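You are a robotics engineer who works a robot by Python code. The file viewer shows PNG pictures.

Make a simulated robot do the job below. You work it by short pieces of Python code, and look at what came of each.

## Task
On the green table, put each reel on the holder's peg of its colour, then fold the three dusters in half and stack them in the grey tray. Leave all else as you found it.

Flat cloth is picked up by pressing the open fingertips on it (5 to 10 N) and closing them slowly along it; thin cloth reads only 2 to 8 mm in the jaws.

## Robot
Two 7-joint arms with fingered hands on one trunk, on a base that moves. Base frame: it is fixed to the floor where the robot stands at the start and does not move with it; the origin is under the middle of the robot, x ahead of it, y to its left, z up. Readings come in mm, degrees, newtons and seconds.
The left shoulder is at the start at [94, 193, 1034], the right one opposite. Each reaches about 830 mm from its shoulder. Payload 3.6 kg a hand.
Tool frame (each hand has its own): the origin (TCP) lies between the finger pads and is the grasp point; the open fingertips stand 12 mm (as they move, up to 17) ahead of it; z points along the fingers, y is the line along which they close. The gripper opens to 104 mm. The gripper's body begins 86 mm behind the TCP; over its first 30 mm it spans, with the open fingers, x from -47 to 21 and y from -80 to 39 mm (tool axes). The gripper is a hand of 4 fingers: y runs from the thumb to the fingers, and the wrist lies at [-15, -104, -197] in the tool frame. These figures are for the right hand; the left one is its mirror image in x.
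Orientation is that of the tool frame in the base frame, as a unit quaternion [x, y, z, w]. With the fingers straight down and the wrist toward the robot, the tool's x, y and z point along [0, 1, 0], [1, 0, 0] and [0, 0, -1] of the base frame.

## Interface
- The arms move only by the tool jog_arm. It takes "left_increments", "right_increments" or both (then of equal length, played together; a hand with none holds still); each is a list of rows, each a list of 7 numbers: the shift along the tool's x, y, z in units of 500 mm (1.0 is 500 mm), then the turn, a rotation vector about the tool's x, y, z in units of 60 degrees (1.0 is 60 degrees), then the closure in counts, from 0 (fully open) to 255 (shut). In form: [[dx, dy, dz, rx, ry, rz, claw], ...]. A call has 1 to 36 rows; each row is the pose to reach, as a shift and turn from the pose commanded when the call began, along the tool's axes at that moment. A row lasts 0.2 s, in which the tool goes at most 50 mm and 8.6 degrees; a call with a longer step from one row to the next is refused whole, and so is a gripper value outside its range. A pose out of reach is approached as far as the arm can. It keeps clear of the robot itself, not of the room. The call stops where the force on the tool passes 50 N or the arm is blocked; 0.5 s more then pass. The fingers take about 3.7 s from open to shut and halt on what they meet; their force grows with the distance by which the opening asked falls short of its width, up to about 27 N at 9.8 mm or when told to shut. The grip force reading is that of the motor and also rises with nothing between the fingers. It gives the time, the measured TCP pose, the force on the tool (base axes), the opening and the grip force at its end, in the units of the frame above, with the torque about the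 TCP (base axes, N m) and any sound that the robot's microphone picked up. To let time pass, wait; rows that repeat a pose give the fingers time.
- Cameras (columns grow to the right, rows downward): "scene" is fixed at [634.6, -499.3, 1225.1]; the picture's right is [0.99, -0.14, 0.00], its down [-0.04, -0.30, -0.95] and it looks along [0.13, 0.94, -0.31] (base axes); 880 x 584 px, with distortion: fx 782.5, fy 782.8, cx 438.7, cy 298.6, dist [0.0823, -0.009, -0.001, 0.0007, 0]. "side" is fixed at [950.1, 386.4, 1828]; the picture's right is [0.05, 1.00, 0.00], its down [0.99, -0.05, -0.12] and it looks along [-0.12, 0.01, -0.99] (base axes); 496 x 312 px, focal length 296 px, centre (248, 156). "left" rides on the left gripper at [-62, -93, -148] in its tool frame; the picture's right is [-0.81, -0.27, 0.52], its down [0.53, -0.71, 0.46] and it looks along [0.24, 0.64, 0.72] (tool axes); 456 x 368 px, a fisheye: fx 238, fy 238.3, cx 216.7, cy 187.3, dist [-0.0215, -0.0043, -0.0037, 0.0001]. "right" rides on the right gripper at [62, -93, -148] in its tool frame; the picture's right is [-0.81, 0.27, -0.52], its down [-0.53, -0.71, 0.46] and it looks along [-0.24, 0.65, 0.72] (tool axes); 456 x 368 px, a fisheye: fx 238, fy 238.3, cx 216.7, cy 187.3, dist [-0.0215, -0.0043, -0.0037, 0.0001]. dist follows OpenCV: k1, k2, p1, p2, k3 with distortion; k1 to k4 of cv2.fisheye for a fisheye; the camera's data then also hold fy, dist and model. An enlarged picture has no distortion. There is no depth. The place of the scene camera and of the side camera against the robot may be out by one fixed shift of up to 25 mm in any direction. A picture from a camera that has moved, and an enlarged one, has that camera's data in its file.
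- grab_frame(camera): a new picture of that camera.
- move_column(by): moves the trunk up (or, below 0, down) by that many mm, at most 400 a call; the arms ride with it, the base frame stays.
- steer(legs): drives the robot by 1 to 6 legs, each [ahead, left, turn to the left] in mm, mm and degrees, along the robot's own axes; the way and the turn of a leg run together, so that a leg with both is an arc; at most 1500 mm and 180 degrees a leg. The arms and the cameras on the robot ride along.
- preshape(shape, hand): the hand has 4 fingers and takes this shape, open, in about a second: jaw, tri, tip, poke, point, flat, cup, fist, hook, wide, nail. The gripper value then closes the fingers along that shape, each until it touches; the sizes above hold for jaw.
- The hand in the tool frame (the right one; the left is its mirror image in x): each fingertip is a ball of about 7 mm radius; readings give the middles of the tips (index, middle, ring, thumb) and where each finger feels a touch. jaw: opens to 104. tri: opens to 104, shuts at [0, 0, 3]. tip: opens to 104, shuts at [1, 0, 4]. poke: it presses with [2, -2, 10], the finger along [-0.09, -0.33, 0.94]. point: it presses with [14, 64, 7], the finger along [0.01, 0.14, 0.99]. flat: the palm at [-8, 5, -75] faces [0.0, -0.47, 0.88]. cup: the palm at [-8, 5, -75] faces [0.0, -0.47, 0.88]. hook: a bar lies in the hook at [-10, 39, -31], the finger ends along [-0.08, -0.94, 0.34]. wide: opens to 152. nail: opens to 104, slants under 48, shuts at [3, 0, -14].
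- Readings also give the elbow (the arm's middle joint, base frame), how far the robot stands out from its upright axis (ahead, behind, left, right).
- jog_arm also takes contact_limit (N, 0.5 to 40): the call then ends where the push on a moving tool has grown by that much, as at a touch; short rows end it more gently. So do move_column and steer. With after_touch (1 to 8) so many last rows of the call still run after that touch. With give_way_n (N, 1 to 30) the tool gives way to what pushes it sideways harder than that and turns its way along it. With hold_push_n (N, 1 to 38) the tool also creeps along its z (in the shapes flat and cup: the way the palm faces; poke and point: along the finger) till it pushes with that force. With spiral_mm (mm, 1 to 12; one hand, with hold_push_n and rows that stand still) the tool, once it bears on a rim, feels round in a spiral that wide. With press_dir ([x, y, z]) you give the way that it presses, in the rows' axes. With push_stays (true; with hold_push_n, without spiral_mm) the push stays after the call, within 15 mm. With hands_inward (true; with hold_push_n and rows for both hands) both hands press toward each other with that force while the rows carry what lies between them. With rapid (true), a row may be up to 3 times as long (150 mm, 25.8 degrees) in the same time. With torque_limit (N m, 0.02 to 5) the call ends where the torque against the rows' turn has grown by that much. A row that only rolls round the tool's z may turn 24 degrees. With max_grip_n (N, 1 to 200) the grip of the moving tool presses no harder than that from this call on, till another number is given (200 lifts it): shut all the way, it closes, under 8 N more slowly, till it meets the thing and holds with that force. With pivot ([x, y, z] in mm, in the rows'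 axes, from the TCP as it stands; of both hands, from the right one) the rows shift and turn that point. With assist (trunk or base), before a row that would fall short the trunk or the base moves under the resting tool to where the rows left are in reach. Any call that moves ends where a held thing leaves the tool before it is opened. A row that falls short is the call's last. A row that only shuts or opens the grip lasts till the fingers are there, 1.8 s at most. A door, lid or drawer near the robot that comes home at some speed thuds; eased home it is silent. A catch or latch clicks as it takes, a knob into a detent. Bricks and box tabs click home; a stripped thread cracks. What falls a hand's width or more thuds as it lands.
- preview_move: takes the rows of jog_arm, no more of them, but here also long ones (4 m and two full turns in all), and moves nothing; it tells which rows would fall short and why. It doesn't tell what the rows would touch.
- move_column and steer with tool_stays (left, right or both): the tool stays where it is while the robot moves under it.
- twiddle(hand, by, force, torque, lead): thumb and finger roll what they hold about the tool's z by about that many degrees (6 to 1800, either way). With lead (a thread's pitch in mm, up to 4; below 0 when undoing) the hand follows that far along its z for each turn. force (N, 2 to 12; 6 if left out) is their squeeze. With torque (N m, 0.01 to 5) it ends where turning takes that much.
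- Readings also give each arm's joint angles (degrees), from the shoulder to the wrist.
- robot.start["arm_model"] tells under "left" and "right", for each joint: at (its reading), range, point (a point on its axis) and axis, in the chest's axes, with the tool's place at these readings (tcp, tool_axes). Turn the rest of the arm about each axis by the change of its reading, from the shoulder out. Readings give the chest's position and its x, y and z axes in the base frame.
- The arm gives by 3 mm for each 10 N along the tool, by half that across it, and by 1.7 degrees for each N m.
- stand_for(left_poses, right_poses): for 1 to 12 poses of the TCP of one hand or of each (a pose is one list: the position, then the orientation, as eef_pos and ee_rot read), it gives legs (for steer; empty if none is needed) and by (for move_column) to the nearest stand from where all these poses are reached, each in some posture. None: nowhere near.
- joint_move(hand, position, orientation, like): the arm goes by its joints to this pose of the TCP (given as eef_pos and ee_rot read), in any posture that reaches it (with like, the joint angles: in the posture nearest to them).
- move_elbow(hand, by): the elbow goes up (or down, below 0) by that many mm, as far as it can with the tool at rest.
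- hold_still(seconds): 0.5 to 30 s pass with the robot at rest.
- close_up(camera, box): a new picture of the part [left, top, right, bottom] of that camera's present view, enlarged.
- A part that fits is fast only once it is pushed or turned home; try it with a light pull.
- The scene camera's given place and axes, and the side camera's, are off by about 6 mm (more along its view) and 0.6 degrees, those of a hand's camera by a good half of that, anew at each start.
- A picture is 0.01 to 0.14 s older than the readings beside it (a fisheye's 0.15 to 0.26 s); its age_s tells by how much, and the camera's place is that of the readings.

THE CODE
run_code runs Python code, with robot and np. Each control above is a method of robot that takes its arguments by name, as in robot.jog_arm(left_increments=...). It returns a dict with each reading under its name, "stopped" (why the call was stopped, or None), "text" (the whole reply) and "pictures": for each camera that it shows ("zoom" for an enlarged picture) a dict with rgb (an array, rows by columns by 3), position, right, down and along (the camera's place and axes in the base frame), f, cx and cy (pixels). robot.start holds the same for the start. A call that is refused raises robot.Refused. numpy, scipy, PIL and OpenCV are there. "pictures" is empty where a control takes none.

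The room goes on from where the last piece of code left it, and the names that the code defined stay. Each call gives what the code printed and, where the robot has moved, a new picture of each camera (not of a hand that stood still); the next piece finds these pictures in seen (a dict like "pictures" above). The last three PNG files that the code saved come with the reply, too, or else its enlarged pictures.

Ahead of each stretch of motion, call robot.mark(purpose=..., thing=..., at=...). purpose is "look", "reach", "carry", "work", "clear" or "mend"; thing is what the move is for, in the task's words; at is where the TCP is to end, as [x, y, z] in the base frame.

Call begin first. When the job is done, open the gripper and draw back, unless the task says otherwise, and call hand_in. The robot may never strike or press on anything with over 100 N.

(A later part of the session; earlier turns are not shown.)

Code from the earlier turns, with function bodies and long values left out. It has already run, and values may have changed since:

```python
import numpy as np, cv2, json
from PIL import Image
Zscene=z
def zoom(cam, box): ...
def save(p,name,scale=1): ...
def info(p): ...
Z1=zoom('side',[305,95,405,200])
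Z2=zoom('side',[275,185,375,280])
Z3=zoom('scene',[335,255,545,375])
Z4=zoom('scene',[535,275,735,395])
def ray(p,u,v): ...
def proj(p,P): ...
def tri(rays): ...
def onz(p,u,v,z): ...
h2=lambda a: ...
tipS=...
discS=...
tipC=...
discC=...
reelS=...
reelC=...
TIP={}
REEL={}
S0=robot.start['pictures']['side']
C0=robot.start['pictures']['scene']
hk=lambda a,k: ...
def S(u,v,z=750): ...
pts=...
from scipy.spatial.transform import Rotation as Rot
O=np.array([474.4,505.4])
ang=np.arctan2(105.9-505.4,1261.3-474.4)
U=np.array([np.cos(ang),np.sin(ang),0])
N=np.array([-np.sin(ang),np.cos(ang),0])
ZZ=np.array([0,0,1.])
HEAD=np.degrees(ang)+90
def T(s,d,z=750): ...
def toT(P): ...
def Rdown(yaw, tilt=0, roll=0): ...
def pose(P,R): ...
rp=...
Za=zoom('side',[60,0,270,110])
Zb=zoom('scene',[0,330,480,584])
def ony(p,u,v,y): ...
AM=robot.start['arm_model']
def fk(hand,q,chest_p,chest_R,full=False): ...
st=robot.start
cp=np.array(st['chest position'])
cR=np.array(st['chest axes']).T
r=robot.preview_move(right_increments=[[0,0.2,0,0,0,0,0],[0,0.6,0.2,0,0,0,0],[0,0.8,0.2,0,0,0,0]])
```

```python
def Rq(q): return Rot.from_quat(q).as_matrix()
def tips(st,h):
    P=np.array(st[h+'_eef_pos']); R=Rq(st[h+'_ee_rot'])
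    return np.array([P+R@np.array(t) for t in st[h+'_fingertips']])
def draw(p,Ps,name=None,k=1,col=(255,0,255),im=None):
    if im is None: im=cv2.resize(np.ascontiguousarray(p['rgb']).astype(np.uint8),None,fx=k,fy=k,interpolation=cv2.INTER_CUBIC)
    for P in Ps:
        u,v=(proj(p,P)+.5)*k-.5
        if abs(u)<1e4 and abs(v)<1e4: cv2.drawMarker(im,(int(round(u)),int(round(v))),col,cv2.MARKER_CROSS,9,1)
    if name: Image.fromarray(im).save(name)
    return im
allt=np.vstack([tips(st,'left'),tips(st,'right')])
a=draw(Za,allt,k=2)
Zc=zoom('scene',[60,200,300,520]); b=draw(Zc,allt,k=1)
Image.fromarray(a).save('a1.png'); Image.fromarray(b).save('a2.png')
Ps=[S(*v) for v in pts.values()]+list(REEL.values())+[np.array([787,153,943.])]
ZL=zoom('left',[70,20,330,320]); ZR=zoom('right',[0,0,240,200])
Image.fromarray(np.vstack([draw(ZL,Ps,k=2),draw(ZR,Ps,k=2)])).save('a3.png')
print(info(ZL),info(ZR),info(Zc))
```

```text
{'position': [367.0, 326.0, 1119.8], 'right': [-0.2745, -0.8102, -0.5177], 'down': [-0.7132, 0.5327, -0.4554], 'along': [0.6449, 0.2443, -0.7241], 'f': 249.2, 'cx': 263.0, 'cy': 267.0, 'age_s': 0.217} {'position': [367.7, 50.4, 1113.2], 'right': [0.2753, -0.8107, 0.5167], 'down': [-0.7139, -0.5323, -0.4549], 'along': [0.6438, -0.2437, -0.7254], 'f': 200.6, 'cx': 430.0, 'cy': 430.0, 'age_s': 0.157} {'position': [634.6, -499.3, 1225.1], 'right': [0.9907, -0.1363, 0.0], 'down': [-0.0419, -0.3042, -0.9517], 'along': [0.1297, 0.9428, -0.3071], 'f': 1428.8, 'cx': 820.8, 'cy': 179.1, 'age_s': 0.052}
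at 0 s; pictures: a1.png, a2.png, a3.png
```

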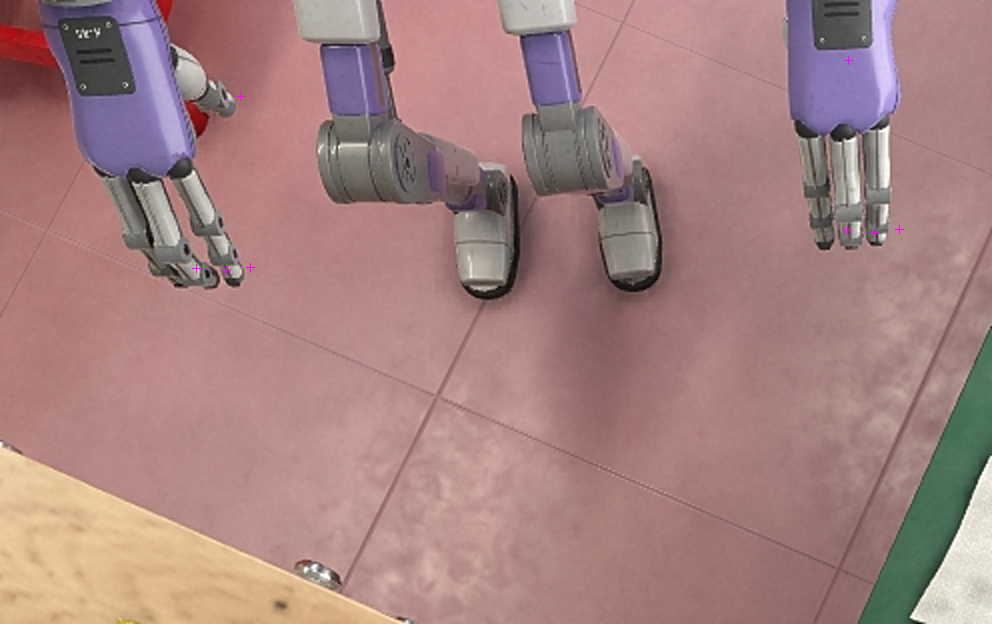

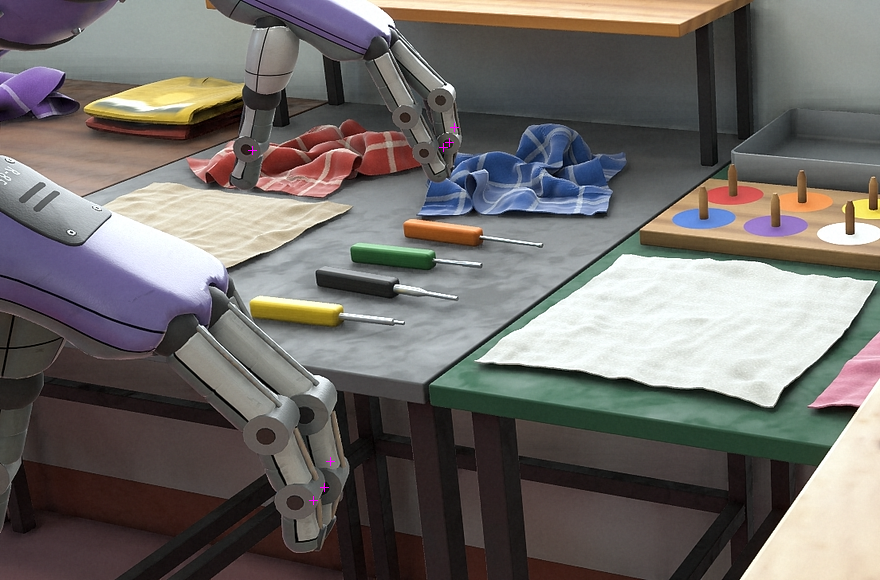

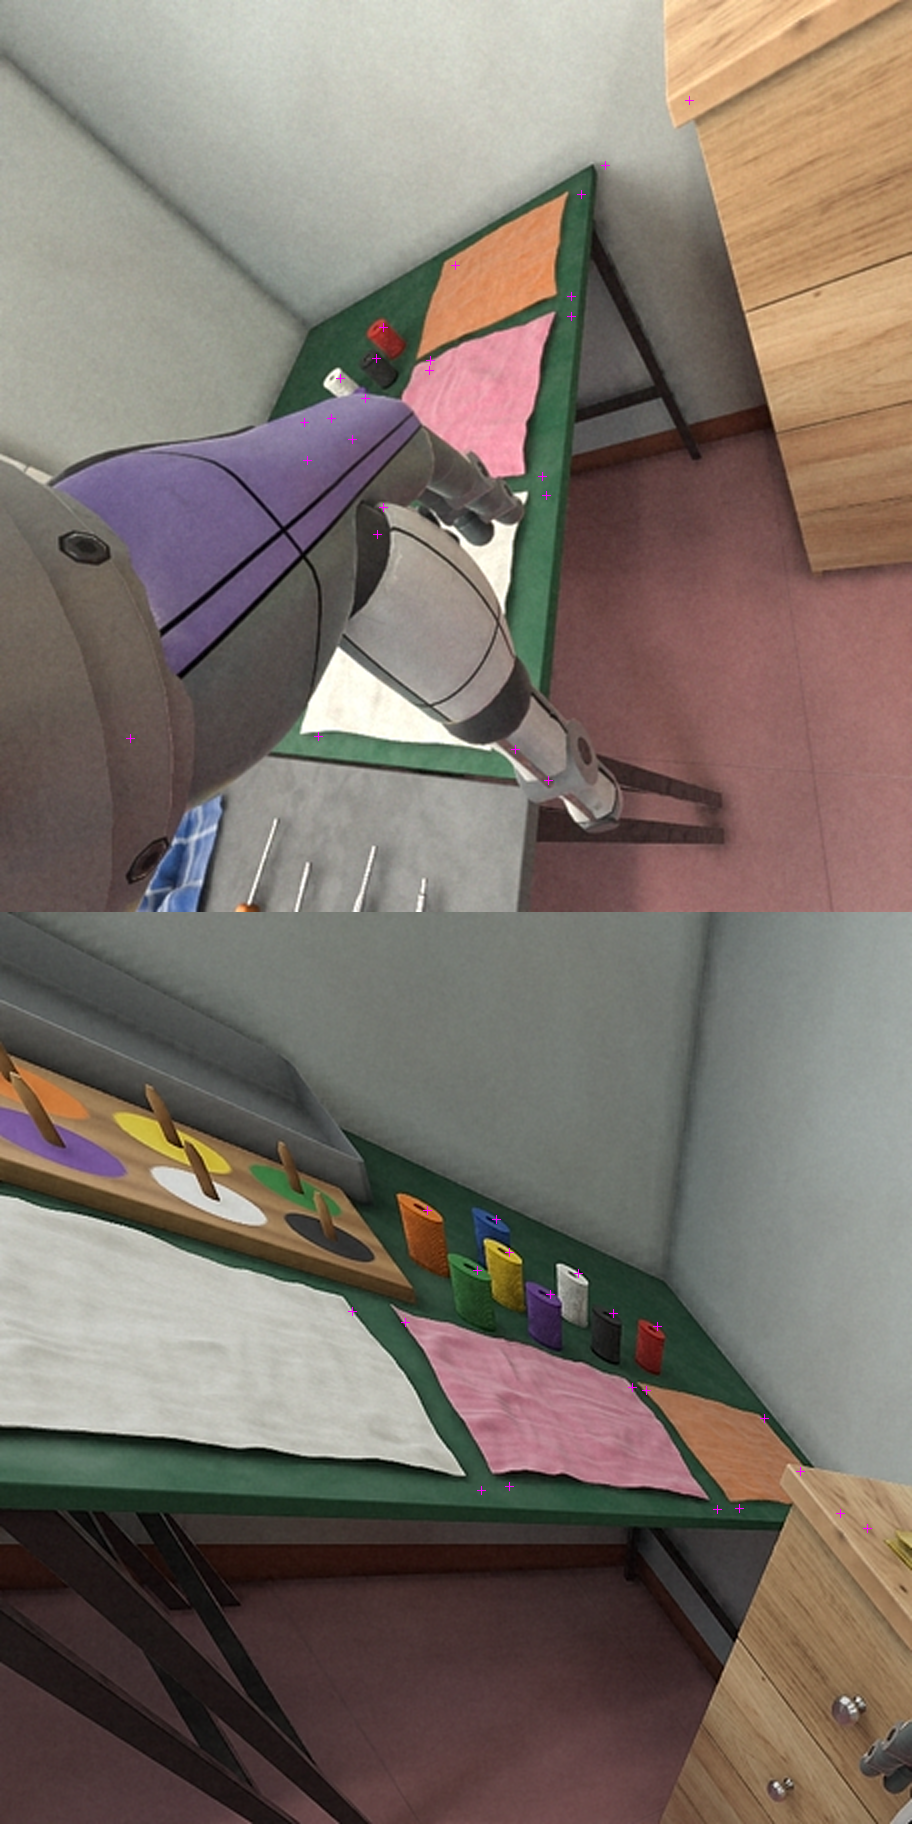

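```python
from scipy.optimize import least_squares
OBS=[]  # (camname, pic, pointname, u, v, sigma_px)
KNOWN={} # name -> (P, sigma)
def add(cam,p,name,uv,sig=1.0): OBS.append((cam,{k:v for k,v in p.items() if k!='rgb'},name,uv[0],uv[1],sig))
for c in tipS:
    add('side',Z1,'tip_'+c,h2(tipS[c]),.6); add('scene',Z3,'tip_'+c,tipC[c],1.2)
    add('side',Z1,'disc_'+c,h2(discS[c]),.5); add('scene',Z3,'disc_'+c,discC[c],1.2)
    add('side',Z2,'reel_'+c,h2(reelS[c]),.5); add('scene',Z4,'reel_'+c,(reelC[c][0],reelC[c][1]-580),1.2)
for k,v in pts.items():
    if k!='tabBL': add('side',S0,k,hk(v,2.5),.6)
add('side',S0,'chest',hk((421,355),2.5),.6); add('scene',Zscene,'chest',(362,365),2)
for k,v in dict(o4=(567,192),o3=(445,261),o1=(556,296),o2=(417,357),p4=(556,312),p1=(524,474),w4=(527,492),w2=(302,733),tabFR=(595,165),chest=(667,100),reel_red=(377,329),reel_white=(334,380)).items(): add('left',ZL,k,h2(v),1)
for k,v in dict(w4=(465,1476),w3=(345,1297),p2=(391,1305),p1=(493,1473),p4=(709,1499),o1=(731,1501),o2=(638,1383),chest=(789,1465),reel_orange=(419,1204),reel_green=(469,1265),reel_yellow=(503,1247),reel_blue=(489,1215),reel_purple=(543,1290),reel_white=(571,1270),reel_black=(606,1312),reel_red=(650,1325),tip_purple=(15,1076),tip_yellow=(149,1087),tip_white=(189,1144),tip_green=(281,1144),tip_black=(318,1194)).items(): add('right',ZR,k,h2((v[0],v[1]-912)),1)
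for k,v in dict(w2=(19,311),w3=(301,340),w4=(187,479),p2=(351,341),p1=(226,479),p3=(673,385),o2=(706,391)).items(): add('scene',Zscene,k,v,1.5)
for k,v in dict(w1=(476,362),tabFL=(430,382)).items(): add('scene',Zc,k,v,1.5)
tl=tips(st,'left'); tr=tips(st,'right')
for n,P,uv in [('li',tl[0],(823,241)),('lm',tl[1],(850,241)),('lr',tl[2],(877,238)),('ri',tr[0],(233,279)),('rm',tr[1],(210,281)),('rt',tr[3],(226,104))]:
    KNOWN[n]=(P,1.5); add('side',Za,n,h2(uv),1.2)
for n,P,uv in [('rr',tr[2],(303,538)),('lt',tl[3],(244,177)),('li',tl[0],(437,170))]:
    KNOWN[n]=(P,1.5); add('scene',Zc,n,uv,3)
CAMS=['scene','side','left','right']
def corr(p,cam,CP):
    # corrected camera: offset and turn given in the camera's own axes
    q=dict(p); B=np.array([p['right'],p['down'],p['along']]).T
    u,_,vt=np.linalg.svd(B); B=u@vt
    x=CP[cam]; q['position']=np.array(p['position'])+B@x[:3]+(CP['shift'] if cam in('scene','side') else 0)
    B2=B@Rot.from_rotvec(np.radians(x[3:6])).as_matrix()
    q['right'],q['down'],q['along']=B2.T
    return q
def solveBA(P0=None,extra=None,verbose=True):
    names=sorted({o[2] for o in OBS}); idx={n:i for i,n in enumerate(names)}
    X0=[]
    for n in names:
        if P0 and n in P0: X0.append(P0[n])
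        elif n in KNOWN: X0.append(KNOWN[n][0])
        else:
            rs=[ray(o[1],o[3],o[4]) for o in OBS if o[2]==n]
            X0.append(tri(rs)[0] if len(rs)>1 else onz([o for o in OBS if o[2]==n][0][1],*[o for o in OBS if o[2]==n][0][3:5],750))
    x0=np.concatenate([np.zeros(27),np.ravel(X0)])
    def unpack(x):
        CP={c:x[6*i:6*i+6] for i,c in enumerate(CAMS)}; CP['shift']=x[24:27]
        return CP,x[27:].reshape(-1,3)
    def res(x):
        CP,X=unpack(x); r=[]; cache={}
        for cam,p,n,u,v,s in OBS:
            key=(cam,tuple(p['position']),tuple(p['along']),p['f'],p['cx'])
            if key not in cache: cache[key]=corr(p,cam,CP)
            r+=list((proj(cache[key],X[idx[n]])-[u,v])/s)
        for c in CAMS:
            k=1 if c in('scene','side') else .55
            r+=list(CP[c][:3]/(k*np.array([4,4,7.])))+list(CP[c][3:]/(k*.45))
        r+=list(CP['shift']/15)
        for n,(P,s) in KNOWN.items():
            if n in idx: r+=list((X[idx[n]]-P)/s)
        for pre,s in (('tip_',.3),('disc_',.3),('reel_',.3)):
            z=np.array([X[idx[n]][2] for n in names if n.startswith(pre)]); r+=list((z-z.mean())/s)
        z=np.array([X[idx[n]][2] for n in names if len(n)==2 and n[1] in '1234']); r+=list((z-z.mean())/2)
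        for c in tipS: r+=list((X[idx['tip_'+c]]-X[idx['disc_'+c]])[:2]/.3)
        if extra: r+=list(extra(lambda n:X[idx[n]]))
        return np.array(r)
    sol=least_squares(res,x0,loss='soft_l1',f_scale=2)
    CP,X=unpack(sol.x)
    if verbose:
        print('cost',sol.cost,len(sol.fun)); 
        for k,v in CP.items(): print(k,np.round(v,2).tolist())
        for i,o in enumerate(OBS):
            e=sol.fun[2*i:2*i+2]
            if np.hypot(*e)>3: print('big',o[0],o[2],e)
    return CP,{n:X[idx[n]] for n in names}
CP,PT=solveBA()
for n,P in PT.items(): print(n,P)
```

```text
cost 34.52290827738543 333
scene [3.86, 0.02, -11.51, 0.15, -0.12, 0.64]
side [4.61, -3.22, 2.7, 0.14, -0.37, 0.1]
left [1.01, 1.1, -0.44, -0.03, -0.05, 0.18]
right [1.26, -4.89, -3.59, 0.14, -0.0, 0.21]
shift [3.04, 14.67, 5.17]
chest [786.2 166.2 950. ]
disc_black [901.8 714.4 777.9]
disc_blue [702.5 814.1 777.9]
disc_green [935.4 781.  777.8]
disc_orange [802.3 847.  778. ]
disc_purple [768.8 780.9 777.9]
disc_red [736.2 880.7 777.9]
disc_white [835.  747.4 777.9]
disc_yellow [868.9 813.8 777.9]
li [517.8 381.8 969.4]
lm [519.2 399.3 967.5]
lr [520.7 416.  972.9]
lt [400.2 389.  970. ]
o1 [1006.3  284.8  765.3]
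o2 [1116.6  507.4  766. ]
o3 [1339.6  403.3  767. ]
o4 [1227.9  178.4  766.7]
p1 [753.7 423.5 766.2]
p2 [880.  637.5 768.7]
p3 [1094.3  515.3  768.2]
p4 [967.1 299.7 767.2]
reel_black [1125.8  569.2  811.5]
reel_blue [1118.7  727.6  811.5]
reel_green [977.  632.4 811.5]
reel_orange [1015.5  722.4  811.5]
reel_purple [1046.4  599.4  811.6]
reel_red [1193.3  543.4  811.6]
reel_white [1156.2  643.6  811.4]
reel_yellow [1067.4  669.1  811.5]
ri [518.9  -5.9 962. ]
rm [519.2 -22.1 960.6]
rr [518.6 -39.3 965.4]
rt [400.1 -10.6 964.6]
tabFL [477.1 517.3 762.7]
tabFR [1256.4  119.5  758.8]
tip_black [901.7 714.4 810.1]
tip_blue [702.6 814.  810. ]
tip_green [935.4 781.  810. ]
tip_orange [802.4 846.8 810. ]
tip_purple [768.7 780.9 810.1]
tip_red [736.2 880.6 810. ]
tip_white [835.1 747.4 810. ]
tip_yellow [868.9 813.7 810.1]
w1 [510.  537.5 767.1]
w2 [622.  759.6 765.7]
w3 [842.9 649.  767.5]
w4 [728.2 428.1 766.1]
at 0 s; pictures: none, as the robot has not moved
```

```python
O=PT['tabFL'][:2].copy(); dv=PT['tabFR']-PT['tabFL']; ang=np.arctan2(dv[1],dv[0])
U=np.array([np.cos(ang),np.sin(ang),0]); N=np.array([-np.sin(ang),np.cos(ang),0]); HEAD=np.degrees(ang)+90
print(HEAD)
C=lambda p,cam: corr(p,cam,CP)
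S0c=C(S0,'side'); C0c=C(C0,'scene'); L0=C(st['pictures']['left'],'left'); R0=C(st['pictures']['right'],'right')
ZLc=C(ZL,'left'); ZRc=C(ZR,'right')
P,e=tri([ray(S0c,*hk((1062,245),2.5)),ray(C0c,360,210)]); print('shelf corner',toT(P),e)
print('shelf edge',toT(onz(S0c,*hk((1150,0),2.5),P[2])))
print('chest',toT(PT['chest']), toT(onz(S0c,*hk((0,170),2.5),950)))
P,e=tri([ray(S0c,*hk((317,302),2.5)),ray(R0,209,150)]); print('knob',toT(P),e)
P,e=tri([ray(S0c,*hk((62,192),2.5)),ray(R0,328,310)]); print('knob2',toT(P),e)
for uv in [(720,793),(720,808),(722,828),(722,843)]: print('leg foot',toT(onz(ZLc,*h2(uv),0)))
def ond(p,u,v,d):
    o,r=ray(p,u,v); a=toT(o)[1]; return o+r*(d-a)/(r@N)
Zbc=C(Zb,'scene')
for uv in [(446,268),(472,270),(490,272)]: print('leg top',toT(ond(Zbc,*uv,20)),toT(ond(Zbc,*uv,50)))
print('edge bottom',toT(ond(Zbc,404,258,0)),toT(ond(Zbc,403,236,0)))
Zac=C(Za,'side')
print('toes',onz(Zac,*h2((485,298)),0),onz(Zac,*h2((632,291)),0))
for y in (100,90): print('knees',ony(Zac,*h2((365,160)),-y),ony(Zac,*h2((567,152)),y))
for z in (420,480): print('knee sides',onz(Zac,*h2((318,160)),z),onz(Zac,*h2((408,160)),z),onz(Zac,*h2((523,152)),z),onz(Zac,*h2((606,152)),z))
for n in PT:
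    if n.startswith(('reel','tip')) or n[1:] in '1234': print(n,toT(PT[n]))
```

```text
62.960074805845096
shelf corner [ -9.3 489.7 946.2] [1.3, 1.3]
shelf edge [-358.3  482.5  946.2]
chest [ 434.9 -172.2  950. ] [ 437.2 -756.   950. ]
knob [ 421.2 -369.8  838.1] [1.0, 1.0]
knob2 [ 426.1 -767.9  836.4] [3.1, 3.1]
leg foot [40.5 31.7  0. ]
leg foot [14.7 33.1  0. ]
leg foot [-18.3  31.4   0. ]
leg foot [-42.7  32.8   0. ]
leg top [ 21.6  20.  727.9] [  0.9  50.  710. ]
leg top [ 44.1  20.  729.8] [ 24.3  50.  711.9]
leg top [ 59.5  20.  730.5] [ 40.2  50.  712.7]
edge bottom [ -0.2   0.  742.4] [  0.9   0.  760.5]
toes [  90.6 -114.9    0. ] [92.1 87.4  0. ]
knees [ 158.4 -100.   476.9] [139.8 100.  439.1]
knees [174.  -90.  503.6] [113.3  90.  393.6]
knee sides [ 122.2 -171.8  420. ] [127.8 -75.1 420. ] [125.9  48.6 420. ] [131.1 137.6 420. ]
knee sides [ 157.4 -147.2  480. ] [162.8 -54.6 480. ] [160.9  63.8 480. ] [165.9 149.1 480. ]
o1 [577.   33.5 765.3]
o2 [574.1 281.9 766. ]
o3 [820.1 290.6 767. ]
o4 [822.9  39.5 766.7]
p1 [289.   42.3 766.2]
p2 [304.2 290.3 768.7]
p3 [550.7 278.8 768.2]
p4 [535.4  29.  767.2]
reel_black [554.2 341.1 811.5]
reel_blue [475.9 479.  811.5]
reel_green [393.  329.8 811.5]
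reel_orange [386.3 427.4 811.5]
reel_purple [469.8 332.  811.6]
reel_red [626.1 348.9 811.6]
reel_white [547.4 421.3 811.4]
reel_yellow [456.8 403.6 811.5]
tip_black [288.6 368.6 810.1]
tip_blue [ 66.  366.8 810. ]
tip_green [288.4 443.2 810. ]
tip_orange [140.  441.4 810. ]
tip_purple [140.  367.4 810.1]
tip_red [ 65.7 441.4 810. ]
tip_white [214.3 367.7 810. ]
tip_yellow [214.2 442.2 810.1]
w1 [ 20.1  33.  767.1]
w2 [ 18.9 281.7 765.7]
w3 [265.9 283.7 767.5]
w4 [264.2  34.7 766.1]
at 0 s; pictures: none, as the robot has not moved
```

```python
def show(r,keys=None):
    global ST
    ST=r
    print('stopped:',r['stopped'],'clock',r.get('clock'))
    for h in ('left','right'):
        if h+'_eef_pos' in r:
            print(h,'T',toT(r[h+'_eef_pos']),'F',r[h+'_ft_force'],'w',r[h+'_gripper_width'],'gf',r[h+'_gripper_force'],'elbowT',toT(r[h+'_elbow']),'q',r[h+'_joint angles'])
    if 'robot x, y, heading' in r:
        x,y,hd=r['robot x, y, heading']; print('baseT',toT([x,y,0])[:2],round(hd-HEAD,1),'chestT',toT(r['chest position']),'bow',round(np.degrees(np.arccos(r['chest axes'][2][2])),1),'out',r['stands out'],'travel',r['trunk travel left (down, up)'])
robot.mark(purpose='reach',thing='the reels on the green table',at=[float(x) for x in T(393,330,900)])
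r=robot.move_column(by=150); show(r); print(r['text'])
```

```text
stopped: None clock 2.5
left T [  43.6 -122.3 1120.9] F [0.1, 0.1, -0.1] w 103.8 gf 0.0 elbowT [-336.4 -196.7 1257. ] q [33.6, 103.1, 10.7, 112.3, 93.0, -66.9, 26.4]
right T [ 225.5 -478.5 1114.7] F [-0.2, -0.3, 0.0] w 103.8 gf 0.0 elbowT [ 267.6 -766.4 1185. ] q [116.0, 22.2, -61.7, 118.3, 62.1, -114.6, 81.0]
baseT [-190.8 -679.7] -63.1 chestT [-144.8 -654.6 1187.5] bow 27.3 out [540.0, 260.0, 560.0, 360.0] travel [-411.0, 125.0]
clock: 2.5
left_eef_pos: [460.3, 388.5, 1120.9]
left_ee_rot: [0.707, 0.707, 0.001, -0.001]
left_ft_force: [0.1, 0.1, -0.1]
left_wrist_torque: [-0.01, 0.01, 0.0]
left_gripper_width: 103.8
left_gripper_force: 0.0
left_shape: jaw
left_fingertips: [[-6.0, 57.6, 2.5], [11.5, 59.1, 4.5], [27.4, 60.6, -1.0], [0.8, -58.9, 1.8]]
left_joint angles: [33.6, 103.1, 10.7, 112.3, 93.0, -66.9, 26.4]
left_elbow: [88.0, 495.0, 1257.0]
right_eef_pos: [460.4, -11.4, 1114.7]
right_ee_rot: [0.707, 0.707, 0.0, -0.001]
right_ft_force: [-0.2, -0.3, 0.0]
right_wrist_torque: [0.04, -0.04, 0.01]
right_gripper_width: 103.8
right_gripper_force: 0.0
right_shape: jaw
right_fingertips: [[5.8, 58.1, 3.3], [-10.9, 58.8, 4.7], [-27.6, 58.8, 0.1], [0.1, -59.1, 1.5]]
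right_joint angles: [116.0, 22.2, -61.7, 118.3, 62.1, -114.6, 81.0]
right_elbow: [367.0, -287.0, 1185.0]
trunk travel left (down, up): [-411.0, 125.0]
robot x, y, heading: [-1.9, -1.4, -0.1]
stands out: [540.0, 260.0, 560.0, 360.0]
chest position: [50.5, 0.1, 1187.5]
chest axes: [[0.8886, 0.0, -0.4587], [0.0, 1.0, 0.0], [0.4587, 0.0, 0.8886]]
at 2 s; pictures: scene, right, left, side
```

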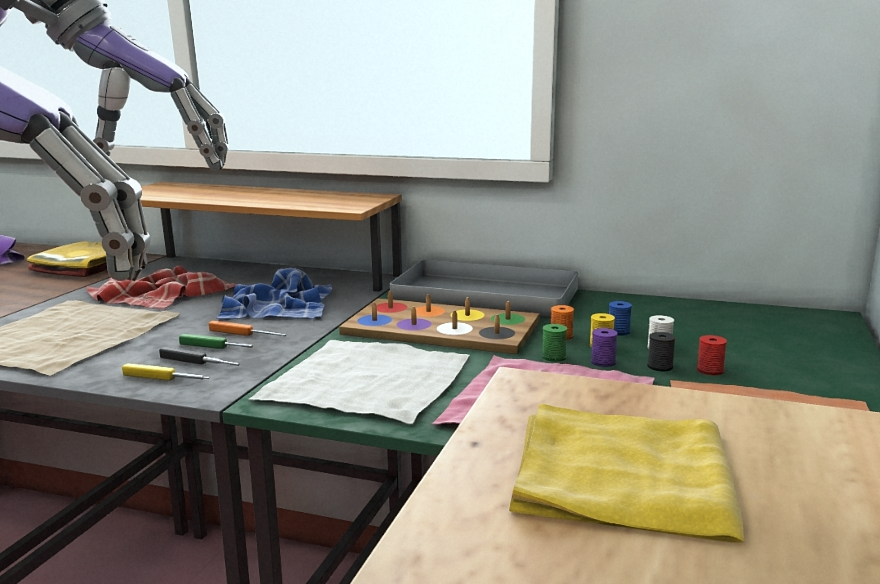

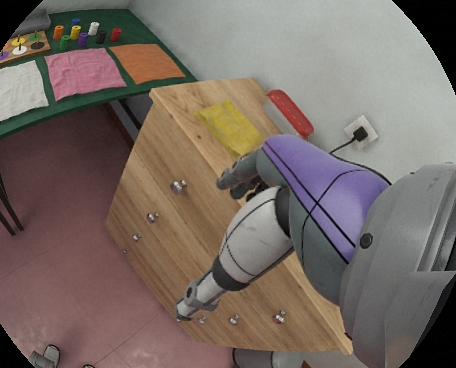

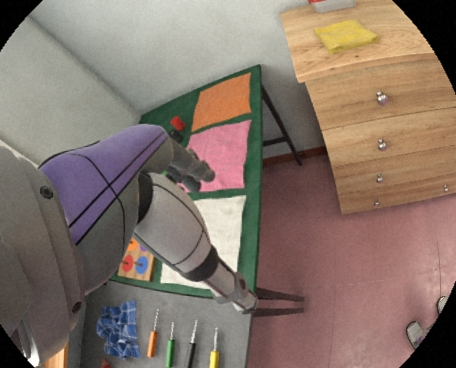

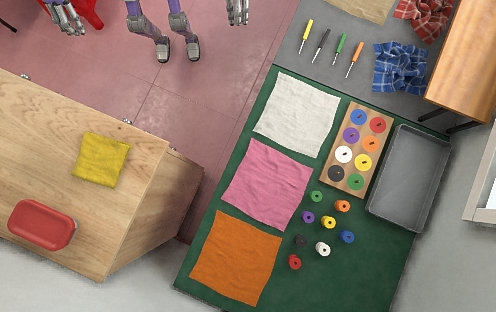

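```python
def leg_to(s,d,dh,st_=None):
    x,y,hd=(st_ or ST)['robot x, y, heading']
    P=T(s,d)[:2]-[x,y]; a=np.radians(hd)
    b=np.array([P[0]*np.cos(a)+P[1]*np.sin(a),-P[0]*np.sin(a)+P[1]*np.cos(a)])
    th=np.radians(HEAD+dh-hd)
    if abs(th)>1e-4:
        V=np.array([[np.sin(th),-(1-np.cos(th))],[1-np.cos(th),np.sin(th)]])/th
        b=np.linalg.solve(V,b)
    return [float(b[0]),float(b[1]),float(np.degrees(th))]
L=leg_to(135,-380,-12); print(L)
r=robot.steer(legs=[L]); show(r)
save(robot.grab_frame(camera='side')['pictures']['side'],'a1.png',2.5)
```

```text
[450.95541681028885, -78.36090785607287, 51.0600748058451]
stopped: None clock 5.5
left T [-146.7  151.7 1121.6] F [0.3, 0.0, -0.3] w 103.8 gf 0.0 elbowT [-330.2 -189.1 1257. ] q [33.7, 103.1, 10.7, 112.3, 93.0, -66.9, 26.4]
right T [ 244.3   66.8 1115.3] F [-0.1, -0.2, -0.4] w 103.8 gf 0.0 elbowT [ 492.7  -83.4 1186. ] q [116.1, 22.2, -61.7, 118.3, 62.2, -114.7, 81.0]
baseT [ 134.8 -381.8] -12.3 chestT [ 145.7 -331.2 1187.5] bow 27.3 out [540.0, 260.0, 560.0, 360.0] travel [-411.0, 125.0]
at 6 s; pictures: scene, right, left, side, a1.png
```

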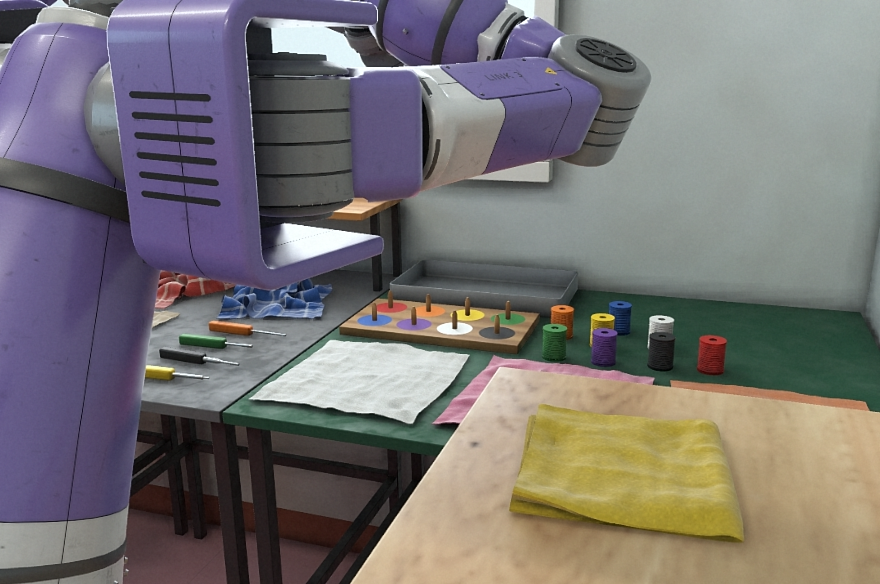

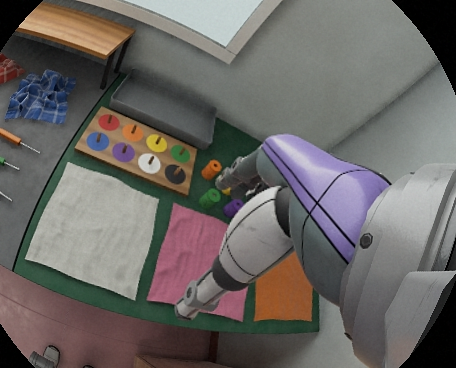

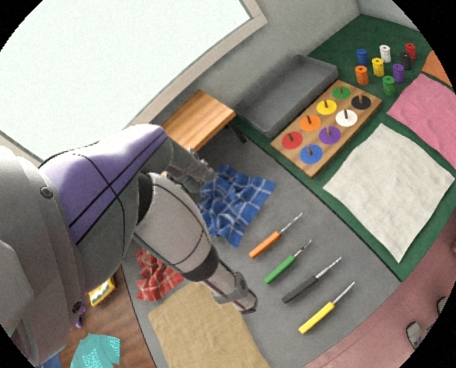

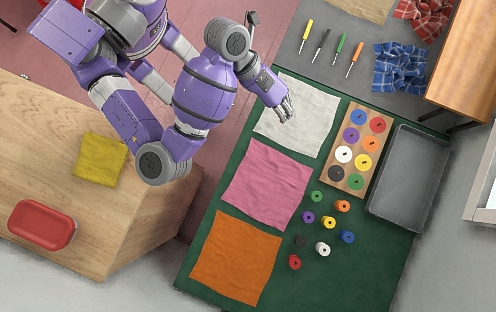

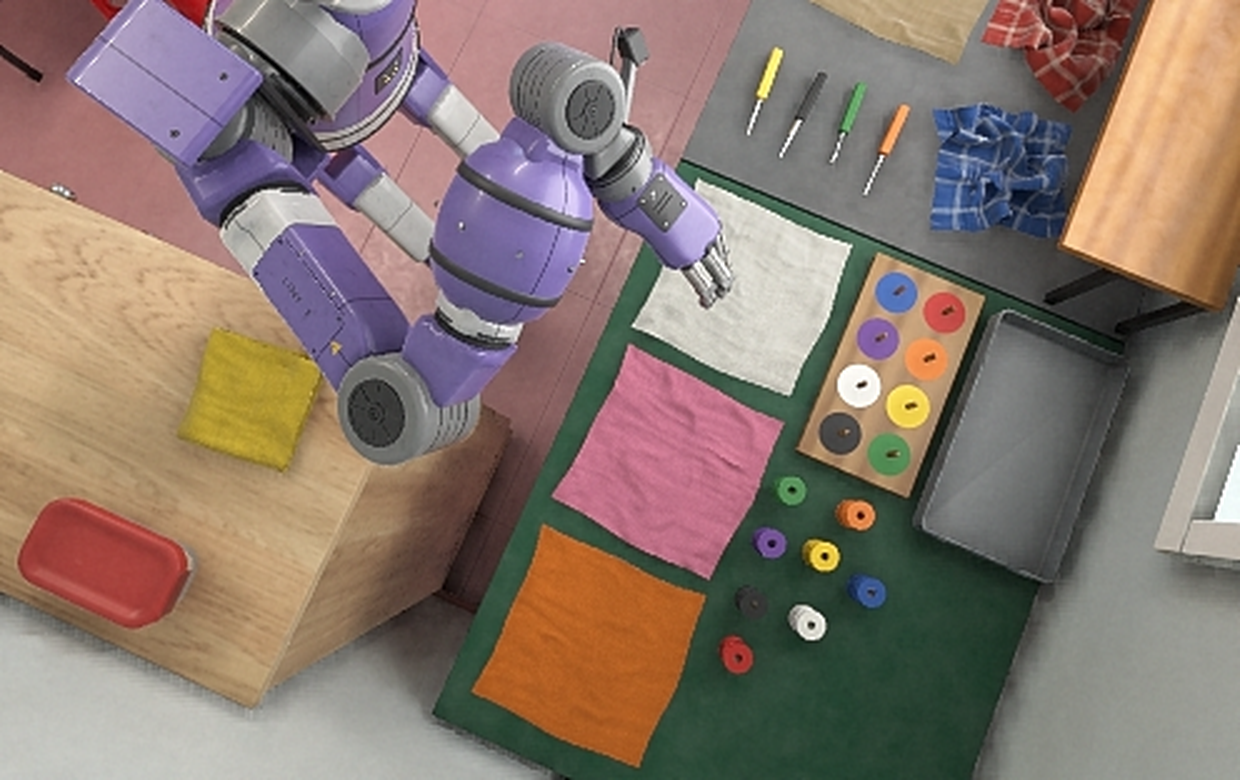

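```python
ZR2=zoom('right',[70,100,240,230]); ZL2=zoom('left',[265,30,430,185])
print(info(ZR2),info(ZL2))
Ps=[PT[n] for n in PT if n.startswith(('tip','reel','disc'))]
save(ZR2,'a1.png',2.5); save(ZL2,'a2.png',2.5)
Image.fromarray(np.vstack([draw(C(ZR2,'right'),Ps,k=2),draw(C(ZL2,'left'),Ps,k=2)])).save('a3.png')
```

```text
{'position': [618.2, 433.1, 1263.1], 'right': [0.8024, -0.3015, 0.5151], 'down': [-0.0418, -0.8893, -0.4554], 'along': [0.5954, 0.3438, -0.7261], 'f': 525.7, 'cx': 401.5, 'cy': 291.6, 'age_s': 0.175} {'position': [404.9, 607.6, 1269.4], 'right': [0.452, -0.7256, -0.519], 'down': [-0.8647, -0.2134, -0.4548], 'along': [0.2192, 0.6543, -0.7238], 'f': 213.6, 'cx': -2.2, 'cy': 457.8, 'age_s': 0.235}
at 6 s; pictures: a1.png, a2.png, a3.png
```

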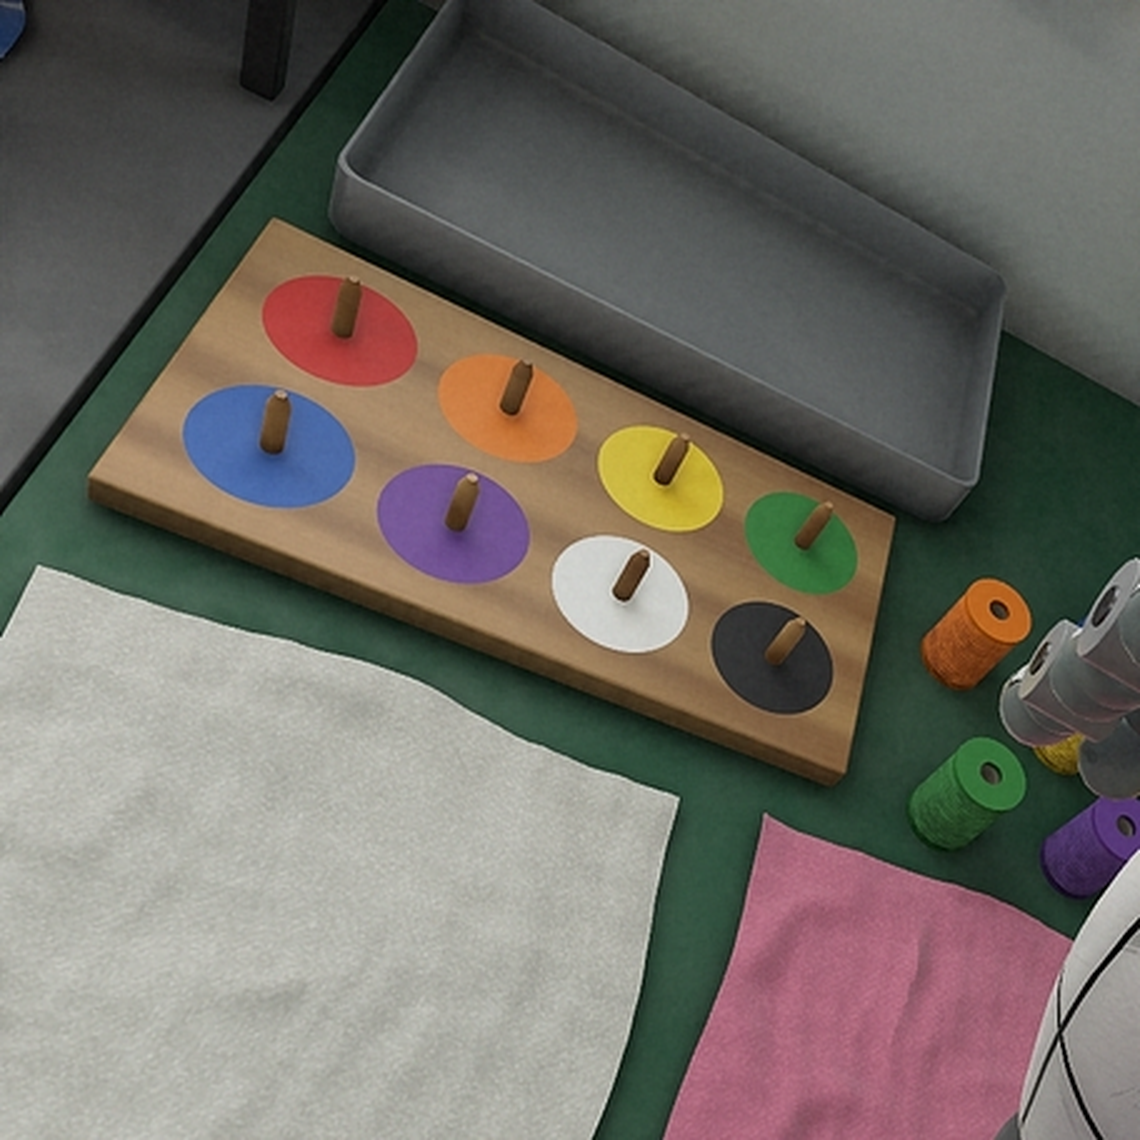

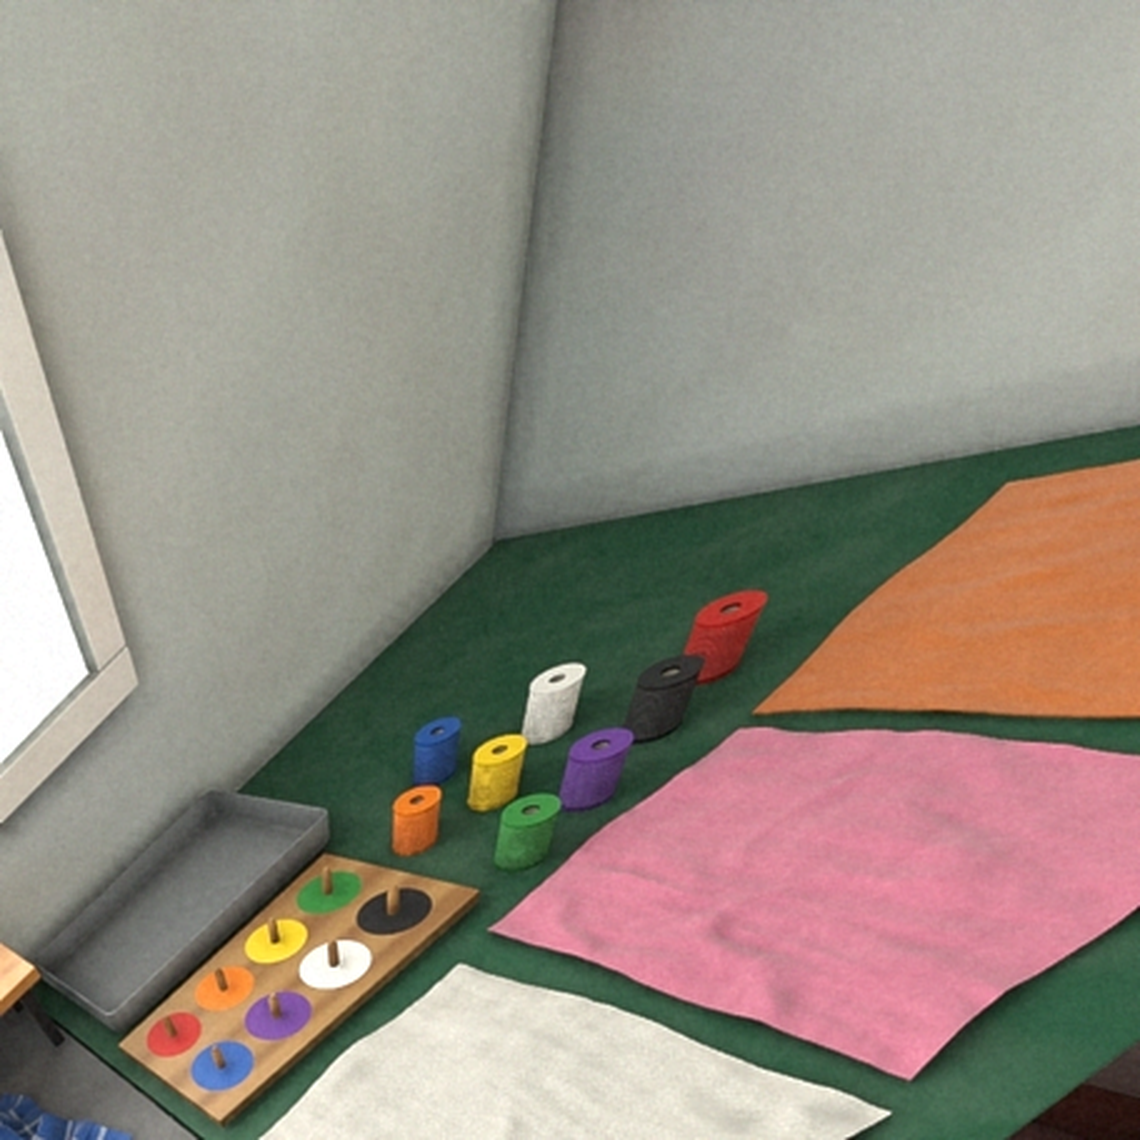

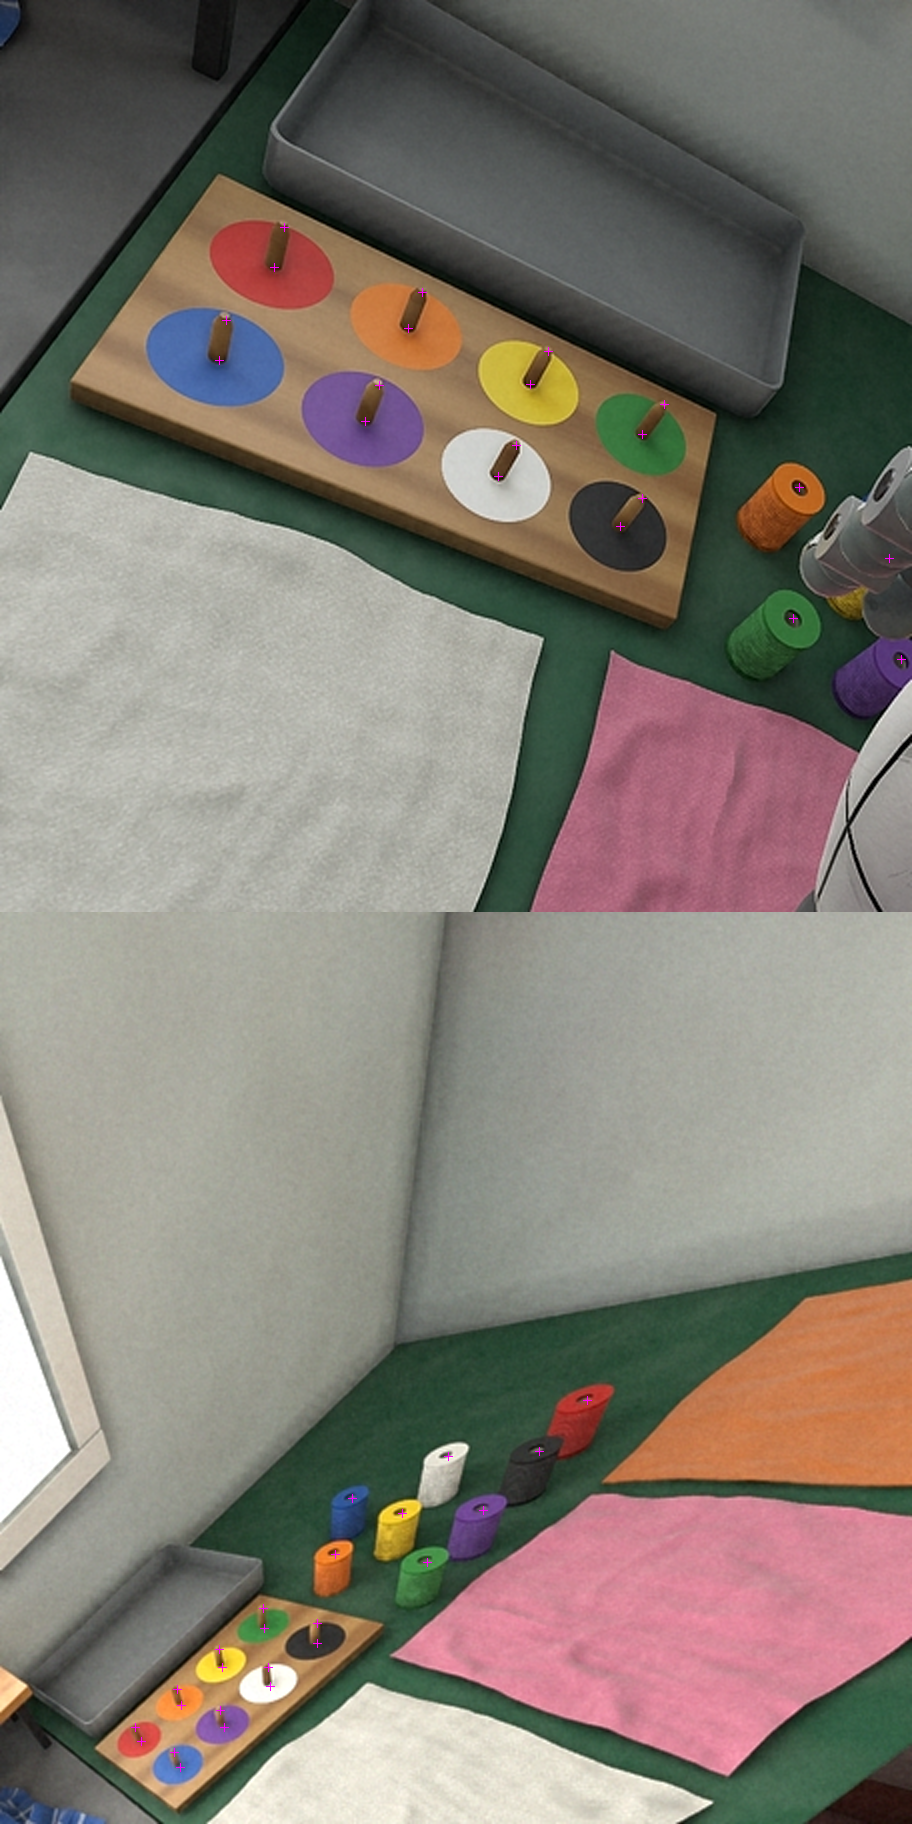

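```python
for k,v in dict(tip_red=(353,279),tip_blue=(281,395),tip_orange=(527,362),tip_purple=(473,477),tip_yellow=(685,436),tip_white=(645,552),tip_green=(829,504),tip_black=(802,620),
  disc_red=(342,330),disc_blue=(272,445),disc_orange=(509,408),disc_purple=(455,523),disc_yellow=(661,478),disc_white=(622,593),disc_green=(802,542),disc_black=(773,657),
  reel_orange=(999,608),reel_green=(991,771),reel_purple=(1126,824)).items(): add('right',ZR2,k,hk(v,2.5),.6)
for k,v in dict(w2=(37,566),w3=(679,797),p2=(764,813)).items(): add('right',ZR2,k,hk(v,2.5),1)
for k,v in dict(reel_red=(731,608),reel_black=(673,671),reel_white=(557,678),reel_blue=(438,731),reel_yellow=(500,749),reel_purple=(602,744),reel_orange=(417,800),reel_green=(531,809),
  disc_green=(328,891),disc_black=(393,910),disc_yellow=(276,941),disc_white=(335,964),disc_orange=(224,988),disc_purple=(278,1015),disc_red=(174,1034),disc_blue=(222,1066)).items(): add('left',ZL2,k,hk(v,2.5),.5)
for k,v in dict(o2=(754,713),o3=(1008,483),p3=(741,728),p2=(488,931),p1=(909,1079),w3=(460,964),w4=(892,1112)).items(): add('left',ZL2,k,hk(v,2.5),1)
CP,PT=solveBA(PT)
for n in PT:
    if n.startswith(('reel','tip','disc_r')) or n[1:] in '1234': print(n,toT(PT[n]))

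def chest_for(s,d,dh,h):
    bow=np.radians(np.interp(h,[-100,0,150,275],[42,36.2,27.3,19.9])); cx=np.interp(h,[-100,0,150,275],[92,79.5,52.5,25]); cz=np.interp(h,[-100,0,150,275],[950,1045.4,1187.5,1306])
    Rz=Rot.from_euler('z',HEAD+dh,degrees=True).as_matrix()
    return T(s,d,0)+Rz@np.array([cx,0,cz]), Rz@Rot.from_euler('y',bow).as_matrix()
def ik(hand,P,R,cp,cR,q0,elbow_z=None,iters=60):
    lo,hi=np.array(AM[hand]['range']).T; q=np.array(q0,float)
    for it in range(iters):
        p,Rt,ps,ax=fk(hand,q,cp,cR,True)
        e=np.concatenate([(P-p)/200,Rot.from_matrix(R@Rt.T).as_rotvec()])
        J=np.array([np.concatenate([np.cross(a,p-o)/200,a]) for o,a in zip(ps,ax)]).T
        if np.linalg.norm(e)<1e-3: break
        dq=J.T@np.linalg.solve(J@J.T+1e-3*np.eye(6),e)
        m=np.abs(dq).max(); dq*=min(1,.3/m)
        q=np.clip(q+np.degrees(dq),lo,hi)
    return q,np.linalg.norm(e),ps
rng=np.random.default_rng(0)
def sols(hand,P,R,cp,cR,n=12):
    lo,hi=np.array(AM[hand]['range']).T; out=[]
    for i in range(n):
        q0=np.array([rng.uniform(0,150),rng.uniform(0,110),rng.uniform(-90,60),rng.uniform(30,130),rng.uniform(-20,120),rng.uniform(-100,-20),rng.uniform(-30,100)])
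        q,e,ps=ik(hand,P,R,cp,cR,q0)
        if e<2e-3: out.append((min((q-lo).min(),(hi-q).min()),q,toT(ps[3])))
    return sorted(out,key=lambda a:-a[0])
def study(stand,items):
    for name,hand,s,d,z,yaw,tilt,h in items:
        cp,cR=chest_for(*stand,h); P=T(s,d,z); R=Rdown(HEAD+yaw,tilt)
        sh=cp+cR@np.array(AM[hand]['point'][1]); W=P+R@np.array([-15 if hand=='right' else 15,-104,-197])
        so=sols(hand,P,R,cp,cR,6)
        print(name,hand,h,'dist',round(np.linalg.norm(W-sh)),('margin %d'%so[0][0],so[0][1].round().tolist(),so[0][2].round().tolist()) if so else None)
items=[('white','left',50,158,772,0,0,200),('white','right',235,158,772,0,0,200),
('pink','left',325,165,772,0,0,200),('pink','right',515,155,772,0,0,200),
('orange','left',605,160,772,0,0,100),('orange','right',795,160,772,0,0,100),
('orangeD','left',698,260,772,-90,0,100),('orangeD','right',698,65,772,-90,0,100),
('tray','left',110,680,890,0,15,60),('tray','right',300,680,890,0,15,60),
('trayend','left',110,560,785,0,15,60),('trayend','right',300,560,785,0,15,60)]
study((215,-115,-10),items)
```

```text
cost 47.6269337305556 423
scene [2.51, 0.17, -10.42, 0.2, -0.11, 0.7]
side [3.98, -1.87, 1.5, 0.27, -0.08, 0.2]
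left [-0.05, 2.73, -1.59, -0.01, 0.0, 0.31]
right [2.78, -4.34, -3.51, 0.21, 0.01, 0.17]
shift [4.89, 10.57, 5.85]
disc_red [ 65.4 444.7 777.6]
o1 [578.   33.9 764.5]
o2 [575.5 284.9 764.3]
o3 [821.6 291.2 765.2]
o4 [823.8  39.3 765.7]
p1 [289.7  43.3 765.5]
p2 [305.2 292.8 768.1]
p3 [552.3 280.4 767.5]
p4 [536.2  29.5 766.3]
reel_black [556.1 341.8 811.4]
reel_blue [477.6 480.7 811.4]
reel_green [394.3 331.3 811.4]
reel_orange [387.7 429.2 811.4]
reel_purple [471.4 333.1 811.5]
reel_red [628.  349.6 811.4]
reel_white [549.3 422.6 811.3]
reel_yellow [458.4 405.1 811.3]
tip_black [289.6 370.6 809.9]
tip_blue [ 65.6 369.8 809.8]
tip_green [289.4 445.5 809.9]
tip_orange [140.2 444.3 809.9]
tip_purple [140.3 370.  809.9]
tip_red [ 65.5 444.6 809.8]
tip_white [214.9 370.1 809.8]
tip_yellow [214.8 444.7 809.9]
w1 [ 19.4  34.9 766.4]
w2 [ 18.3 285.7 764.8]
w3 [266.8 286.5 766.6]
w4 [264.9  35.8 765.5]
white left 200 dist 269 ('margin 5', [-17.0, 42.0, -21.0, 138.0, -19.0, -63.0, 63.0], [-188.0, -121.0, 1030.0])
white right 200 dist 338 ('margin 20', [2.0, 5.0, -45.0, 123.0, -32.0, -72.0, 32.0], [403.0, -189.0, 930.0])
pink left 200 dist 386 ('margin 23', [19.0, 3.0, -61.0, 112.0, -37.0, -92.0, 64.0], [43.0, -37.0, 914.0])
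pink right 200 dist 315 ('margin 15', [74.0, 76.0, -110.0, 128.0, -9.0, -47.0, 93.0], [719.0, -71.0, 1152.0])
orange left 100 dist 577 None
orange right 100 dist 442 ('margin 41', [33.0, 105.0, -54.0, 97.0, 2.0, 12.0, 88.0], [723.0, -110.0, 1191.0])
orangeD left 100 dist 642 None
orangeD right 100 dist 267 ('margin 5', [110.0, 101.0, -123.0, 139.0, 27.0, -86.0, 134.0], [718.0, -163.0, 1121.0])
tray left 60 dist 530 ('margin 56', [107.0, 35.0, -68.0, 68.0, 37.0, -58.0, 49.0], [-68.0, 290.0, 1027.0])
tray right 60 dist 603 ('margin 10', [118.0, -12.0, -87.0, 16.0, 62.0, -39.0, 30.0], [377.0, 246.0, 1071.0])
trayend left 60 dist 434 ('margin 44', [73.0, 41.0, -46.0, 99.0, 14.0, -68.0, 56.0], [-113.0, 210.0, 913.0])
trayend right 60 dist 505 ('margin 38', [100.0, 15.0, -82.0, 78.0, 22.0, -58.0, 66.0], [523.0, 208.0, 975.0])
at 6 s; pictures: none, as the robot has not moved
```

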